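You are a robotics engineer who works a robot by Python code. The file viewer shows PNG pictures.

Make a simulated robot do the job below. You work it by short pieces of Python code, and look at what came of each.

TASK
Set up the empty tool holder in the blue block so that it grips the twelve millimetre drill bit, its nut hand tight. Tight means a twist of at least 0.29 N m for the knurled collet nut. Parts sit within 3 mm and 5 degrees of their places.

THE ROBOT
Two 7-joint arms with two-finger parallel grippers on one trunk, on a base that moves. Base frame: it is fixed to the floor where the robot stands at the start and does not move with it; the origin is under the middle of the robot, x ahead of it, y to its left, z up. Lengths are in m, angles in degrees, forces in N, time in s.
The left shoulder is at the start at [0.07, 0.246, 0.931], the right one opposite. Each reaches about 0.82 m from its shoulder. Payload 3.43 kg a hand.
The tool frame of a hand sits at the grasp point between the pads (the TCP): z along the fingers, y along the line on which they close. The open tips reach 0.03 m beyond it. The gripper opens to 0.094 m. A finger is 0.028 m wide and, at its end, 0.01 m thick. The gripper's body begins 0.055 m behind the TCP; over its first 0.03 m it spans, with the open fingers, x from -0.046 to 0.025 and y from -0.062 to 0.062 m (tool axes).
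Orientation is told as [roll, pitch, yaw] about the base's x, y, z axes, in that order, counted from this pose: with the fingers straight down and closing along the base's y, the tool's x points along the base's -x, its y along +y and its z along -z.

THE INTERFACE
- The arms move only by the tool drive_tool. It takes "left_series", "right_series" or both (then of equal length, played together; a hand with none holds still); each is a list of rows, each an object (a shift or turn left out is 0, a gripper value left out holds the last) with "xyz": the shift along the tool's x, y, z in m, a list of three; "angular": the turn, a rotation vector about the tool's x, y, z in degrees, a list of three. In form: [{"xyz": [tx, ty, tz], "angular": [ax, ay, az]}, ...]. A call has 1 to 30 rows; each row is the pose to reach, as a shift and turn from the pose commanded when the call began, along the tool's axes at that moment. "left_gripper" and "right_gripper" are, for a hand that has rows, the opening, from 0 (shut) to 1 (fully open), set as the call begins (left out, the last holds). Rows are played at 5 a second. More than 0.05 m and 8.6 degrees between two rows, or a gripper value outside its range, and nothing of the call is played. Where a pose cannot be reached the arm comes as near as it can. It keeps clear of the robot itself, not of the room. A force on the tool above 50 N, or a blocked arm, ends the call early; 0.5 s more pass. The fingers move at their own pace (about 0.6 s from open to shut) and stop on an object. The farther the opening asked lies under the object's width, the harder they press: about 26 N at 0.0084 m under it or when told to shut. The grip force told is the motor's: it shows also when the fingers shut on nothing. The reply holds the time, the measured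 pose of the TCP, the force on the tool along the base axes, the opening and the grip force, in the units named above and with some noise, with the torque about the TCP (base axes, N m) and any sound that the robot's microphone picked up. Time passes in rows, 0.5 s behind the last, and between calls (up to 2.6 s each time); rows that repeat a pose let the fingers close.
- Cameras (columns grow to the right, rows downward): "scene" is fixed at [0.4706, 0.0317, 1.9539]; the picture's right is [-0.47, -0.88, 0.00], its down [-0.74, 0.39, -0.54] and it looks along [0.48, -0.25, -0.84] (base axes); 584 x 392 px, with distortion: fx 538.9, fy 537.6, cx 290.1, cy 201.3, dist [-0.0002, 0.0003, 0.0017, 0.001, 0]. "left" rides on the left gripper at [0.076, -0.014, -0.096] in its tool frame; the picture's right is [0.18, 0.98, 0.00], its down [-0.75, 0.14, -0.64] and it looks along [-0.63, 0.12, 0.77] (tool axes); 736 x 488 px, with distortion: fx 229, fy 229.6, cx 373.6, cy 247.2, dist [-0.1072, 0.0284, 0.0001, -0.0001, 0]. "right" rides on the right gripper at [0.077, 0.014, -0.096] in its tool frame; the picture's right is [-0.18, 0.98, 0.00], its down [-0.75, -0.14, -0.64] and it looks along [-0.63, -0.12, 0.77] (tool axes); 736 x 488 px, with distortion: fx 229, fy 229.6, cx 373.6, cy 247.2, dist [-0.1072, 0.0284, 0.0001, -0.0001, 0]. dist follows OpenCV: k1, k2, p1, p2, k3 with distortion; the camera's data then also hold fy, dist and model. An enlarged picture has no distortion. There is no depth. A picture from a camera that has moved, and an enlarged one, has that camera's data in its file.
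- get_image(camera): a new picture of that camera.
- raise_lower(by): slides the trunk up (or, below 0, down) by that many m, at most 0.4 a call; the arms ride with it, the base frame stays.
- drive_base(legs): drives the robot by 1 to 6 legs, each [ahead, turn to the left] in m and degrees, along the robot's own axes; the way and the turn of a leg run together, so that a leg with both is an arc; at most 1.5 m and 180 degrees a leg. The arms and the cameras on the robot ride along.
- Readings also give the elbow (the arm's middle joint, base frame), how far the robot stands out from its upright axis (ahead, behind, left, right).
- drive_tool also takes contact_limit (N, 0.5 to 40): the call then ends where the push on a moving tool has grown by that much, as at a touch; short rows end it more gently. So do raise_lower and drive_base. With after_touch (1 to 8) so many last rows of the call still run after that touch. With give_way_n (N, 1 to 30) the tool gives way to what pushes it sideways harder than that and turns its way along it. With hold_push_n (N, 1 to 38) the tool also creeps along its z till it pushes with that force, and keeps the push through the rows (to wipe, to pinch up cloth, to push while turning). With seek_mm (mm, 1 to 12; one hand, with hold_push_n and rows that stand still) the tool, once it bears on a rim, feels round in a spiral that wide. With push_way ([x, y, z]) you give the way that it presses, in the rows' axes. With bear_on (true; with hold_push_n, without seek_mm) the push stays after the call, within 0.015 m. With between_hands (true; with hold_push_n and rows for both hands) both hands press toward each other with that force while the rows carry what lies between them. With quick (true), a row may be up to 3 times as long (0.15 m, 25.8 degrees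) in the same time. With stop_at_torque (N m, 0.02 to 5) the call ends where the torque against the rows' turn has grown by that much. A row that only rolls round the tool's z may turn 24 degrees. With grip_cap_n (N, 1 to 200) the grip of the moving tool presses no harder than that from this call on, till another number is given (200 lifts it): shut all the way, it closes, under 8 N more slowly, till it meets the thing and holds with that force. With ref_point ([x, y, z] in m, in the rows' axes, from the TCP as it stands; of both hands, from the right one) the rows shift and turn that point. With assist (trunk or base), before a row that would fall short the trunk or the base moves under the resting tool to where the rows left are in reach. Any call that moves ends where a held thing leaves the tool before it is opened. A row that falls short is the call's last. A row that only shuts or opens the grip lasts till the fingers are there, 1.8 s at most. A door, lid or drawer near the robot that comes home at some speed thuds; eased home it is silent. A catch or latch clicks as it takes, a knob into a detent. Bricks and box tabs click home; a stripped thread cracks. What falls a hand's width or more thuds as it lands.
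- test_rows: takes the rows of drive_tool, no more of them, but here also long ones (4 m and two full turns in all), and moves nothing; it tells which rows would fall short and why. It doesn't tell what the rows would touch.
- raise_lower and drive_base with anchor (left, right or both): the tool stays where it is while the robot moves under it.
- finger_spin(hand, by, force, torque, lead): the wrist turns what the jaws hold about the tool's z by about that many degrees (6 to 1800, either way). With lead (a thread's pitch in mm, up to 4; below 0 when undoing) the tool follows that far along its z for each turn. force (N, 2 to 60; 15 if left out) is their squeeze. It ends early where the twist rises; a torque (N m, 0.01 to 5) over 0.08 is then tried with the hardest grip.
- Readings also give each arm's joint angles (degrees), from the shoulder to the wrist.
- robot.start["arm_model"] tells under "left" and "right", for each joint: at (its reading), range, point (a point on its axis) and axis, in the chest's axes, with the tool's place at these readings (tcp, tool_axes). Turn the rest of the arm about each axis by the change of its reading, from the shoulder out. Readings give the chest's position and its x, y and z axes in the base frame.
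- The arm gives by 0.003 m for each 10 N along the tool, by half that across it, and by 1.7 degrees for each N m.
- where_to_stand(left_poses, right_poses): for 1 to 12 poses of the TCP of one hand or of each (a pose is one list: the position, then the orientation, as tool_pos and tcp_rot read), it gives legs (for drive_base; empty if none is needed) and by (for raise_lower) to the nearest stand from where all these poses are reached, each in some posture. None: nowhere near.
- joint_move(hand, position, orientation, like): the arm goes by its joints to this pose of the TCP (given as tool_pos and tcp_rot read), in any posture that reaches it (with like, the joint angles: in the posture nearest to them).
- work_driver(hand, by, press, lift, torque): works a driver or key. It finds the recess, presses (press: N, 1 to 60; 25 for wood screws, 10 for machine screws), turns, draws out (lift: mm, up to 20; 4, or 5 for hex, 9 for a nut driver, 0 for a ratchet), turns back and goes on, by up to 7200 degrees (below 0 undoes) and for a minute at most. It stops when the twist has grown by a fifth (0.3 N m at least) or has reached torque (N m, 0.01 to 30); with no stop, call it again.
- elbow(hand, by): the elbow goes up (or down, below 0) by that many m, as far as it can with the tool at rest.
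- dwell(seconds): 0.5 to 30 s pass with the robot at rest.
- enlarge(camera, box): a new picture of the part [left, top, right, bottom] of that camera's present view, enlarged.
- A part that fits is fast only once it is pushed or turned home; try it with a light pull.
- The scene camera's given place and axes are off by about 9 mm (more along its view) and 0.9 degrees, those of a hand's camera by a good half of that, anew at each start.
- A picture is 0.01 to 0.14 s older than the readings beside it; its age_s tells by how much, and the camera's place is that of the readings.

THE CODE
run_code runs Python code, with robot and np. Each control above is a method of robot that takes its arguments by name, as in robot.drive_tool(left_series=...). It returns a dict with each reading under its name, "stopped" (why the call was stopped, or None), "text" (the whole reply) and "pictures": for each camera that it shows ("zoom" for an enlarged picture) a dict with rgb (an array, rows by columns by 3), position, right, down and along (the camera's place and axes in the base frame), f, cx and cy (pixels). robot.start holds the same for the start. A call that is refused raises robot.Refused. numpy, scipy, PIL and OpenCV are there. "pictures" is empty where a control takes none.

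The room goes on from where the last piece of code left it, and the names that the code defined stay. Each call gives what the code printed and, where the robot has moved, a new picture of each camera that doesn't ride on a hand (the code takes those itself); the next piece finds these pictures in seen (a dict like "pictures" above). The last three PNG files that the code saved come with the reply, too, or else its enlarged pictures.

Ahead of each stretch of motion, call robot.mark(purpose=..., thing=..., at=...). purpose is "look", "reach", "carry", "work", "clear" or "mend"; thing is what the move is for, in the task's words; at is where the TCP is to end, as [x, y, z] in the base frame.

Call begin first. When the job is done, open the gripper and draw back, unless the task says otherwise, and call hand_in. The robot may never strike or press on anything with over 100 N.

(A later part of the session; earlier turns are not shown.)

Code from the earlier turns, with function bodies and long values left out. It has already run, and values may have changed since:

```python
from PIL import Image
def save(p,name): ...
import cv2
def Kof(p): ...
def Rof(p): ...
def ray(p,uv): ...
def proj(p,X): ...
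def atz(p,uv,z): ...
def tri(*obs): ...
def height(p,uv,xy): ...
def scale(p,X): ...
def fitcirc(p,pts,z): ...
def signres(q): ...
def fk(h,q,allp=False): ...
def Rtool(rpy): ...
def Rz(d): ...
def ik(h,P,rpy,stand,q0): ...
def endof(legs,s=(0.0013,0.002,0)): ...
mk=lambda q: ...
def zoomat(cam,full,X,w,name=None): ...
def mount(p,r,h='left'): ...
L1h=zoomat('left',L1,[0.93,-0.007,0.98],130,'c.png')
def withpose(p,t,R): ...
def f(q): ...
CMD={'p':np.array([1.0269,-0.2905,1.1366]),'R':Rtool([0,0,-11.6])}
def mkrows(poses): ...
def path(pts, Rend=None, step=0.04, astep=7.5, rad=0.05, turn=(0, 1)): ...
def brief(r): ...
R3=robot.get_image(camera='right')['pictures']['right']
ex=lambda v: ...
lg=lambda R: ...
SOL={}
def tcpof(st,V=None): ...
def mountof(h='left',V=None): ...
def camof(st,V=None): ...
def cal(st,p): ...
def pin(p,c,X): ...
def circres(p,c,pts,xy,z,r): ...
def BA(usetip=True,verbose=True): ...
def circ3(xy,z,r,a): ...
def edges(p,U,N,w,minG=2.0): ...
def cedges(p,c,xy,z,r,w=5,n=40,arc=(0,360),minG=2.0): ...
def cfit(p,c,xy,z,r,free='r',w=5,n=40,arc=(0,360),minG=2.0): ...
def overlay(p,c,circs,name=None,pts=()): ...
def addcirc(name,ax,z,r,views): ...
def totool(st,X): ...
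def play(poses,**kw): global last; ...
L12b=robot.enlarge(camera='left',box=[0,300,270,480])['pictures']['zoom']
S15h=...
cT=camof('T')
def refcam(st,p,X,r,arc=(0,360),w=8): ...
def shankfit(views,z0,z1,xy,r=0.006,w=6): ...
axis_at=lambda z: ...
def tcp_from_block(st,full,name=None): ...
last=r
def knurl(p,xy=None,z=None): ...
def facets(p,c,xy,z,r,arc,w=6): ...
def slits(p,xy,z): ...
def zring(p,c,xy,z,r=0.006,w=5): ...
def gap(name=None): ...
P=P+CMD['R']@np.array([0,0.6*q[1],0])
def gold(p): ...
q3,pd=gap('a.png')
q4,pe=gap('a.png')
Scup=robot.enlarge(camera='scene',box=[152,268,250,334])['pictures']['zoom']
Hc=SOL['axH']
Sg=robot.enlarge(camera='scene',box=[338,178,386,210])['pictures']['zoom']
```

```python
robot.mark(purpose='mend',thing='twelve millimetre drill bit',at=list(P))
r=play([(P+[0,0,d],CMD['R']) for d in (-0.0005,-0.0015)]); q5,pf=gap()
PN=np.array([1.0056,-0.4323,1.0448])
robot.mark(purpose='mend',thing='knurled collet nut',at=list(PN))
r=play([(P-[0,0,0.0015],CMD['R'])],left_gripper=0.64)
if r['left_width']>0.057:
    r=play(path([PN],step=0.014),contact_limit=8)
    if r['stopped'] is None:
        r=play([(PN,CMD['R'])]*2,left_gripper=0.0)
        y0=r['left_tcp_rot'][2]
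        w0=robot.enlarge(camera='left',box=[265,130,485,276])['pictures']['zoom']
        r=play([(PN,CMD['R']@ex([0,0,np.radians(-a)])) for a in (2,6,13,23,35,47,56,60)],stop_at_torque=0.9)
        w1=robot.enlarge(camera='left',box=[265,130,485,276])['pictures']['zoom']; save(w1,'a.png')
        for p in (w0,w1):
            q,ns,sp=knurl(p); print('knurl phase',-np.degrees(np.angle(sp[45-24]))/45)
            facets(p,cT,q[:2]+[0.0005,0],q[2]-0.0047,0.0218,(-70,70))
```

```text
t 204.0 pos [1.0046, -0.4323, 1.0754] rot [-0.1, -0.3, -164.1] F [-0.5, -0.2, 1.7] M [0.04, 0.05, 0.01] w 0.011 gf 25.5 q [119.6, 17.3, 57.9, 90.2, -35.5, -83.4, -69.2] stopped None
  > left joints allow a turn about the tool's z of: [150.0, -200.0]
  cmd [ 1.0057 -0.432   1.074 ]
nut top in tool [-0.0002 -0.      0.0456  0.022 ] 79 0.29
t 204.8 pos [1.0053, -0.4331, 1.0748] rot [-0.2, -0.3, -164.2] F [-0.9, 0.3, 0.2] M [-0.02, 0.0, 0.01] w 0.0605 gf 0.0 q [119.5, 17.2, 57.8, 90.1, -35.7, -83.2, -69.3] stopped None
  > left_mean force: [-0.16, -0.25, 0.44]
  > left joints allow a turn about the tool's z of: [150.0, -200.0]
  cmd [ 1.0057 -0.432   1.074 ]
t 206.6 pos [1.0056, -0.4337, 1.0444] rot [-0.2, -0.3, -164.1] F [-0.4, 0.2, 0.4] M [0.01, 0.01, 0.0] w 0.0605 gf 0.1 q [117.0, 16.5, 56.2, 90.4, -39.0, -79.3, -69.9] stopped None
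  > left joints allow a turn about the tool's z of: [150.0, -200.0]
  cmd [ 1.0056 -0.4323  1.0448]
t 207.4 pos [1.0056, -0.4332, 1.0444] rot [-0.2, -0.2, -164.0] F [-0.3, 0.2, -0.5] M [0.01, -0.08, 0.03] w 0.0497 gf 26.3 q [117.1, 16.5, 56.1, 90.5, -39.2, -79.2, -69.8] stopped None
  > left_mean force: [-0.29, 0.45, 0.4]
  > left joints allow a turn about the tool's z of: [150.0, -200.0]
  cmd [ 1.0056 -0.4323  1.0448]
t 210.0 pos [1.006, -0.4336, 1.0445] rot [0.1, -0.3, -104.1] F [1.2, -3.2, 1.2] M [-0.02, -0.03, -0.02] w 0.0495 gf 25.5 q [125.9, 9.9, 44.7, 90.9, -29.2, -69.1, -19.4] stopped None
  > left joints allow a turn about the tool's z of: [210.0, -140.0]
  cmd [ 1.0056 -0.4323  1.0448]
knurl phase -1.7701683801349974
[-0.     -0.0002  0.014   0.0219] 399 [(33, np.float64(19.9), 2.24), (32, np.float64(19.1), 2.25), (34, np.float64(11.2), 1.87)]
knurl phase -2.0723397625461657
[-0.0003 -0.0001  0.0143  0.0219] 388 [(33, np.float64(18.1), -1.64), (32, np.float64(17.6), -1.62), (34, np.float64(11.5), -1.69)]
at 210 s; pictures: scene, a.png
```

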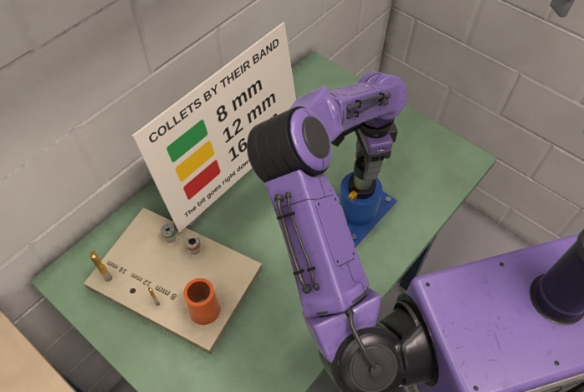

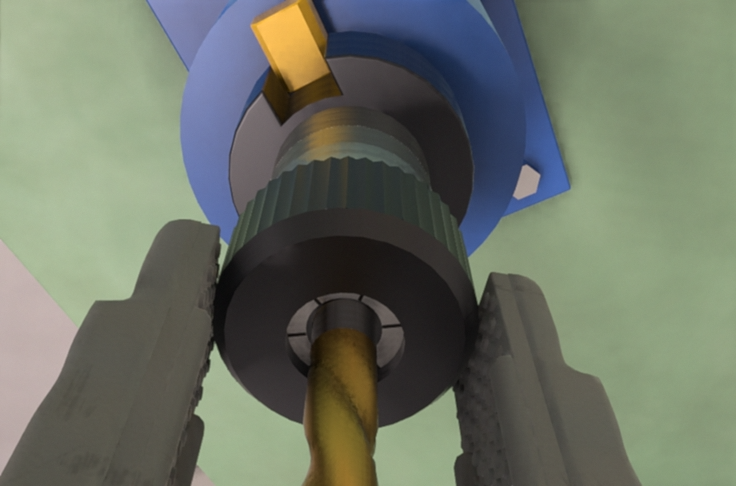

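```python
robot.mark(purpose='work',thing='knurled collet nut',at=list(PN))
y1=last['left_tcp_rot'][2]
r=play([(PN,CMD['R']@ex([0,0,np.radians(a)])) for a in (7,19,31,40,46,50,53,55.5,58,60,61.5,63,64,65,65)],stop_at_torque=0.75)
w2=robot.enlarge(camera='left',box=[265,130,485,276])['pictures']['zoom']; save(w2,'a.png'); print('hand turned',y1-r['left_tcp_rot'][2])
q,ns,sp=knurl(w2); print('knurl phase',-np.degrees(np.angle(sp[45-24]))/45)
facets(w2,cT,q[:2]+[0.0005,0],q[2]-0.0047,0.0218,(-70,70))
```

```text
t 214.3 pos [1.0056, -0.4323, 1.0445] rot [-0.2, -0.4, -168.4] F [-0.6, 0.1, -0.1] M [0.0, -0.01, 0.38] w 0.0495 gf 25.9 q [115.8, 17.2, 57.6, 90.3, -40.1, -80.6, -73.3] stopped None
  > left joints allow a turn about the tool's z of: [140.0, -210.0]
  cmd [ 1.0056 -0.4323  1.0448]
hand turned 64.30000000000001
knurl phase 1.830860341023989
[-0.0002 -0.0002  0.0134  0.0218] 400 [(32, np.float64(20.9), -2.15), (33, np.float64(18.4), -2.12), (31, np.float64(14.3), -1.88)]
at 214 s; pictures: scene, a.png
```

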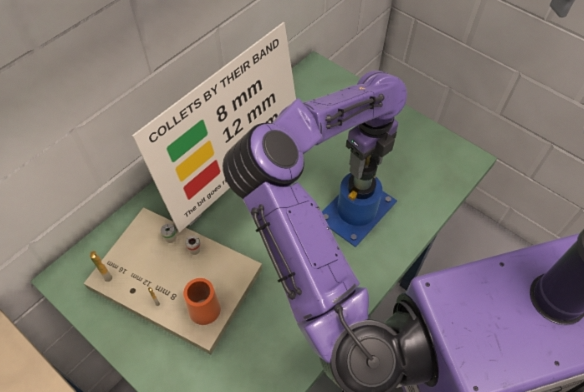

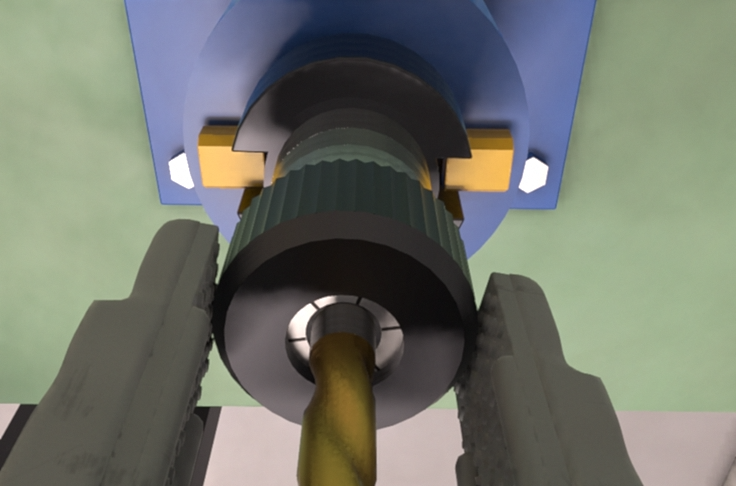

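```python
robot.mark(purpose='clear',thing='knurled collet nut',at=[0.99,-0.36,1.19])
r=play([(PN,CMD['R']@ex([0,0,np.radians(-0.6)]))],left_gripper=1.0)
ps=path([[PN[0],PN[1],1.175],[0.99,-0.36,1.19]],step=0.035,rad=0.035)
t=robot.test_rows(left_series=mkrows(ps))['text']; print(t)
if t.startswith('every') and r['left_width']>0.06: r=play(ps)
SF=robot.enlarge(camera='scene',box=[305,135,425,215])['pictures']['zoom']; save(SF,'a.png')
RF=zoomat('right',R3,[1.007,-0.431,1.03],100,'b.png')
ST_=robot.enlarge(camera='scene',box=[70,200,270,360])['pictures']['zoom']
overlay(ST_,camof('S'),[(SOL['colR'][:2],0.916,0.0144),(SOL['colG'][:2],0.916,0.0144),(Hc,0.9663,0.0228)],'c.png',pts=[SOL[k] for k in ('t1','t2','t3')])
for s,p in (('S',SF),('R3',RF)):
    q,pts,e=cfit(p,camof(s),[1.006,-0.4322],1.0297,0.0109,free='',w=4); print(s,q,len(pts),e)
```

```text
t 215.0 pos [1.0058, -0.4324, 1.0444] rot [-0.2, -0.4, -168.6] F [0.3, 0.4, -0.2] M [-0.02, 0.02, -0.02] w 0.0939 gf 0.0 q [115.8, 17.2, 57.6, 90.3, -40.1, -80.6, -73.5] stopped None
  > left joints allow a turn about the tool's z of: [140.0, -210.0]
  cmd [ 1.0056 -0.4323  1.0448]
every row is in reach
t 217.2 pos [0.9896, -0.3615, 1.1905] rot [0.1, -0.3, -168.7] F [-1.5, -0.2, -0.1] M [-0.04, 0.02, 0.0] w 0.0939 gf 0.1 q [133.3, 31.3, 60.8, 98.8, -24.1, -99.0, -71.3] stopped None
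  > left joints allow a turn about the tool's z of: [150.0, -260.0]
  cmd [ 0.99 -0.36  1.19]
S [ 1.006  -0.4317  1.0297  0.0109] 27 0.31
R3 [ 1.0064 -0.4317  1.0297  0.0109] 30 0.3
at 217 s; pictures: scene, a.png, b.png, c.png
```

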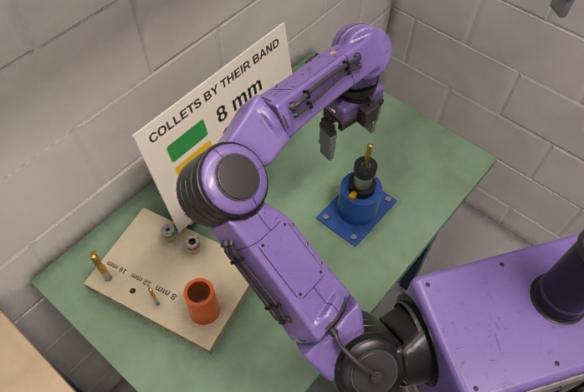

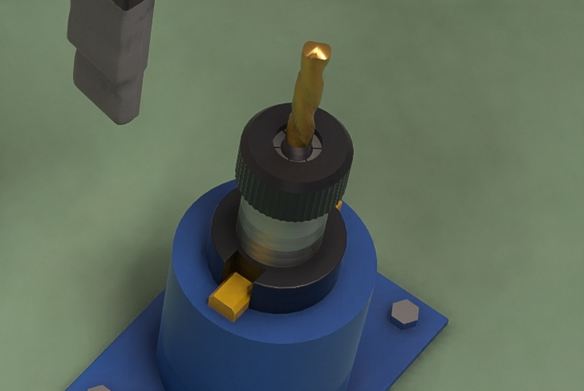

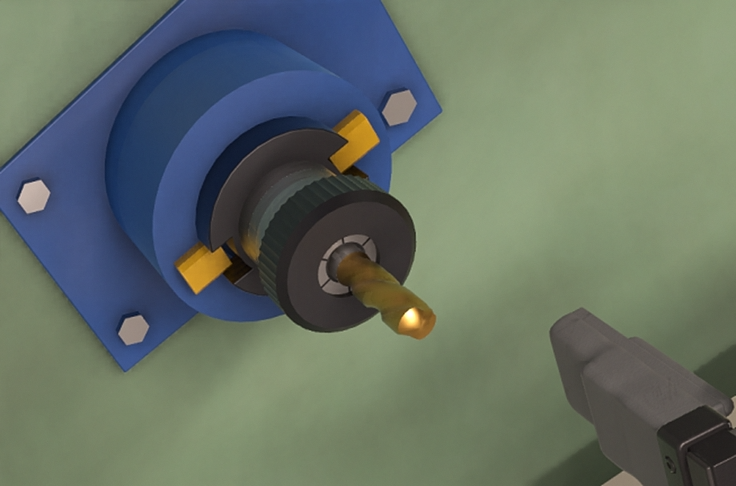

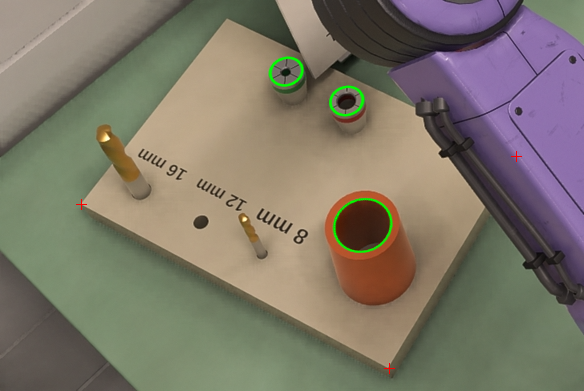

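Request:
hand_in()

```text
Handed in.
```

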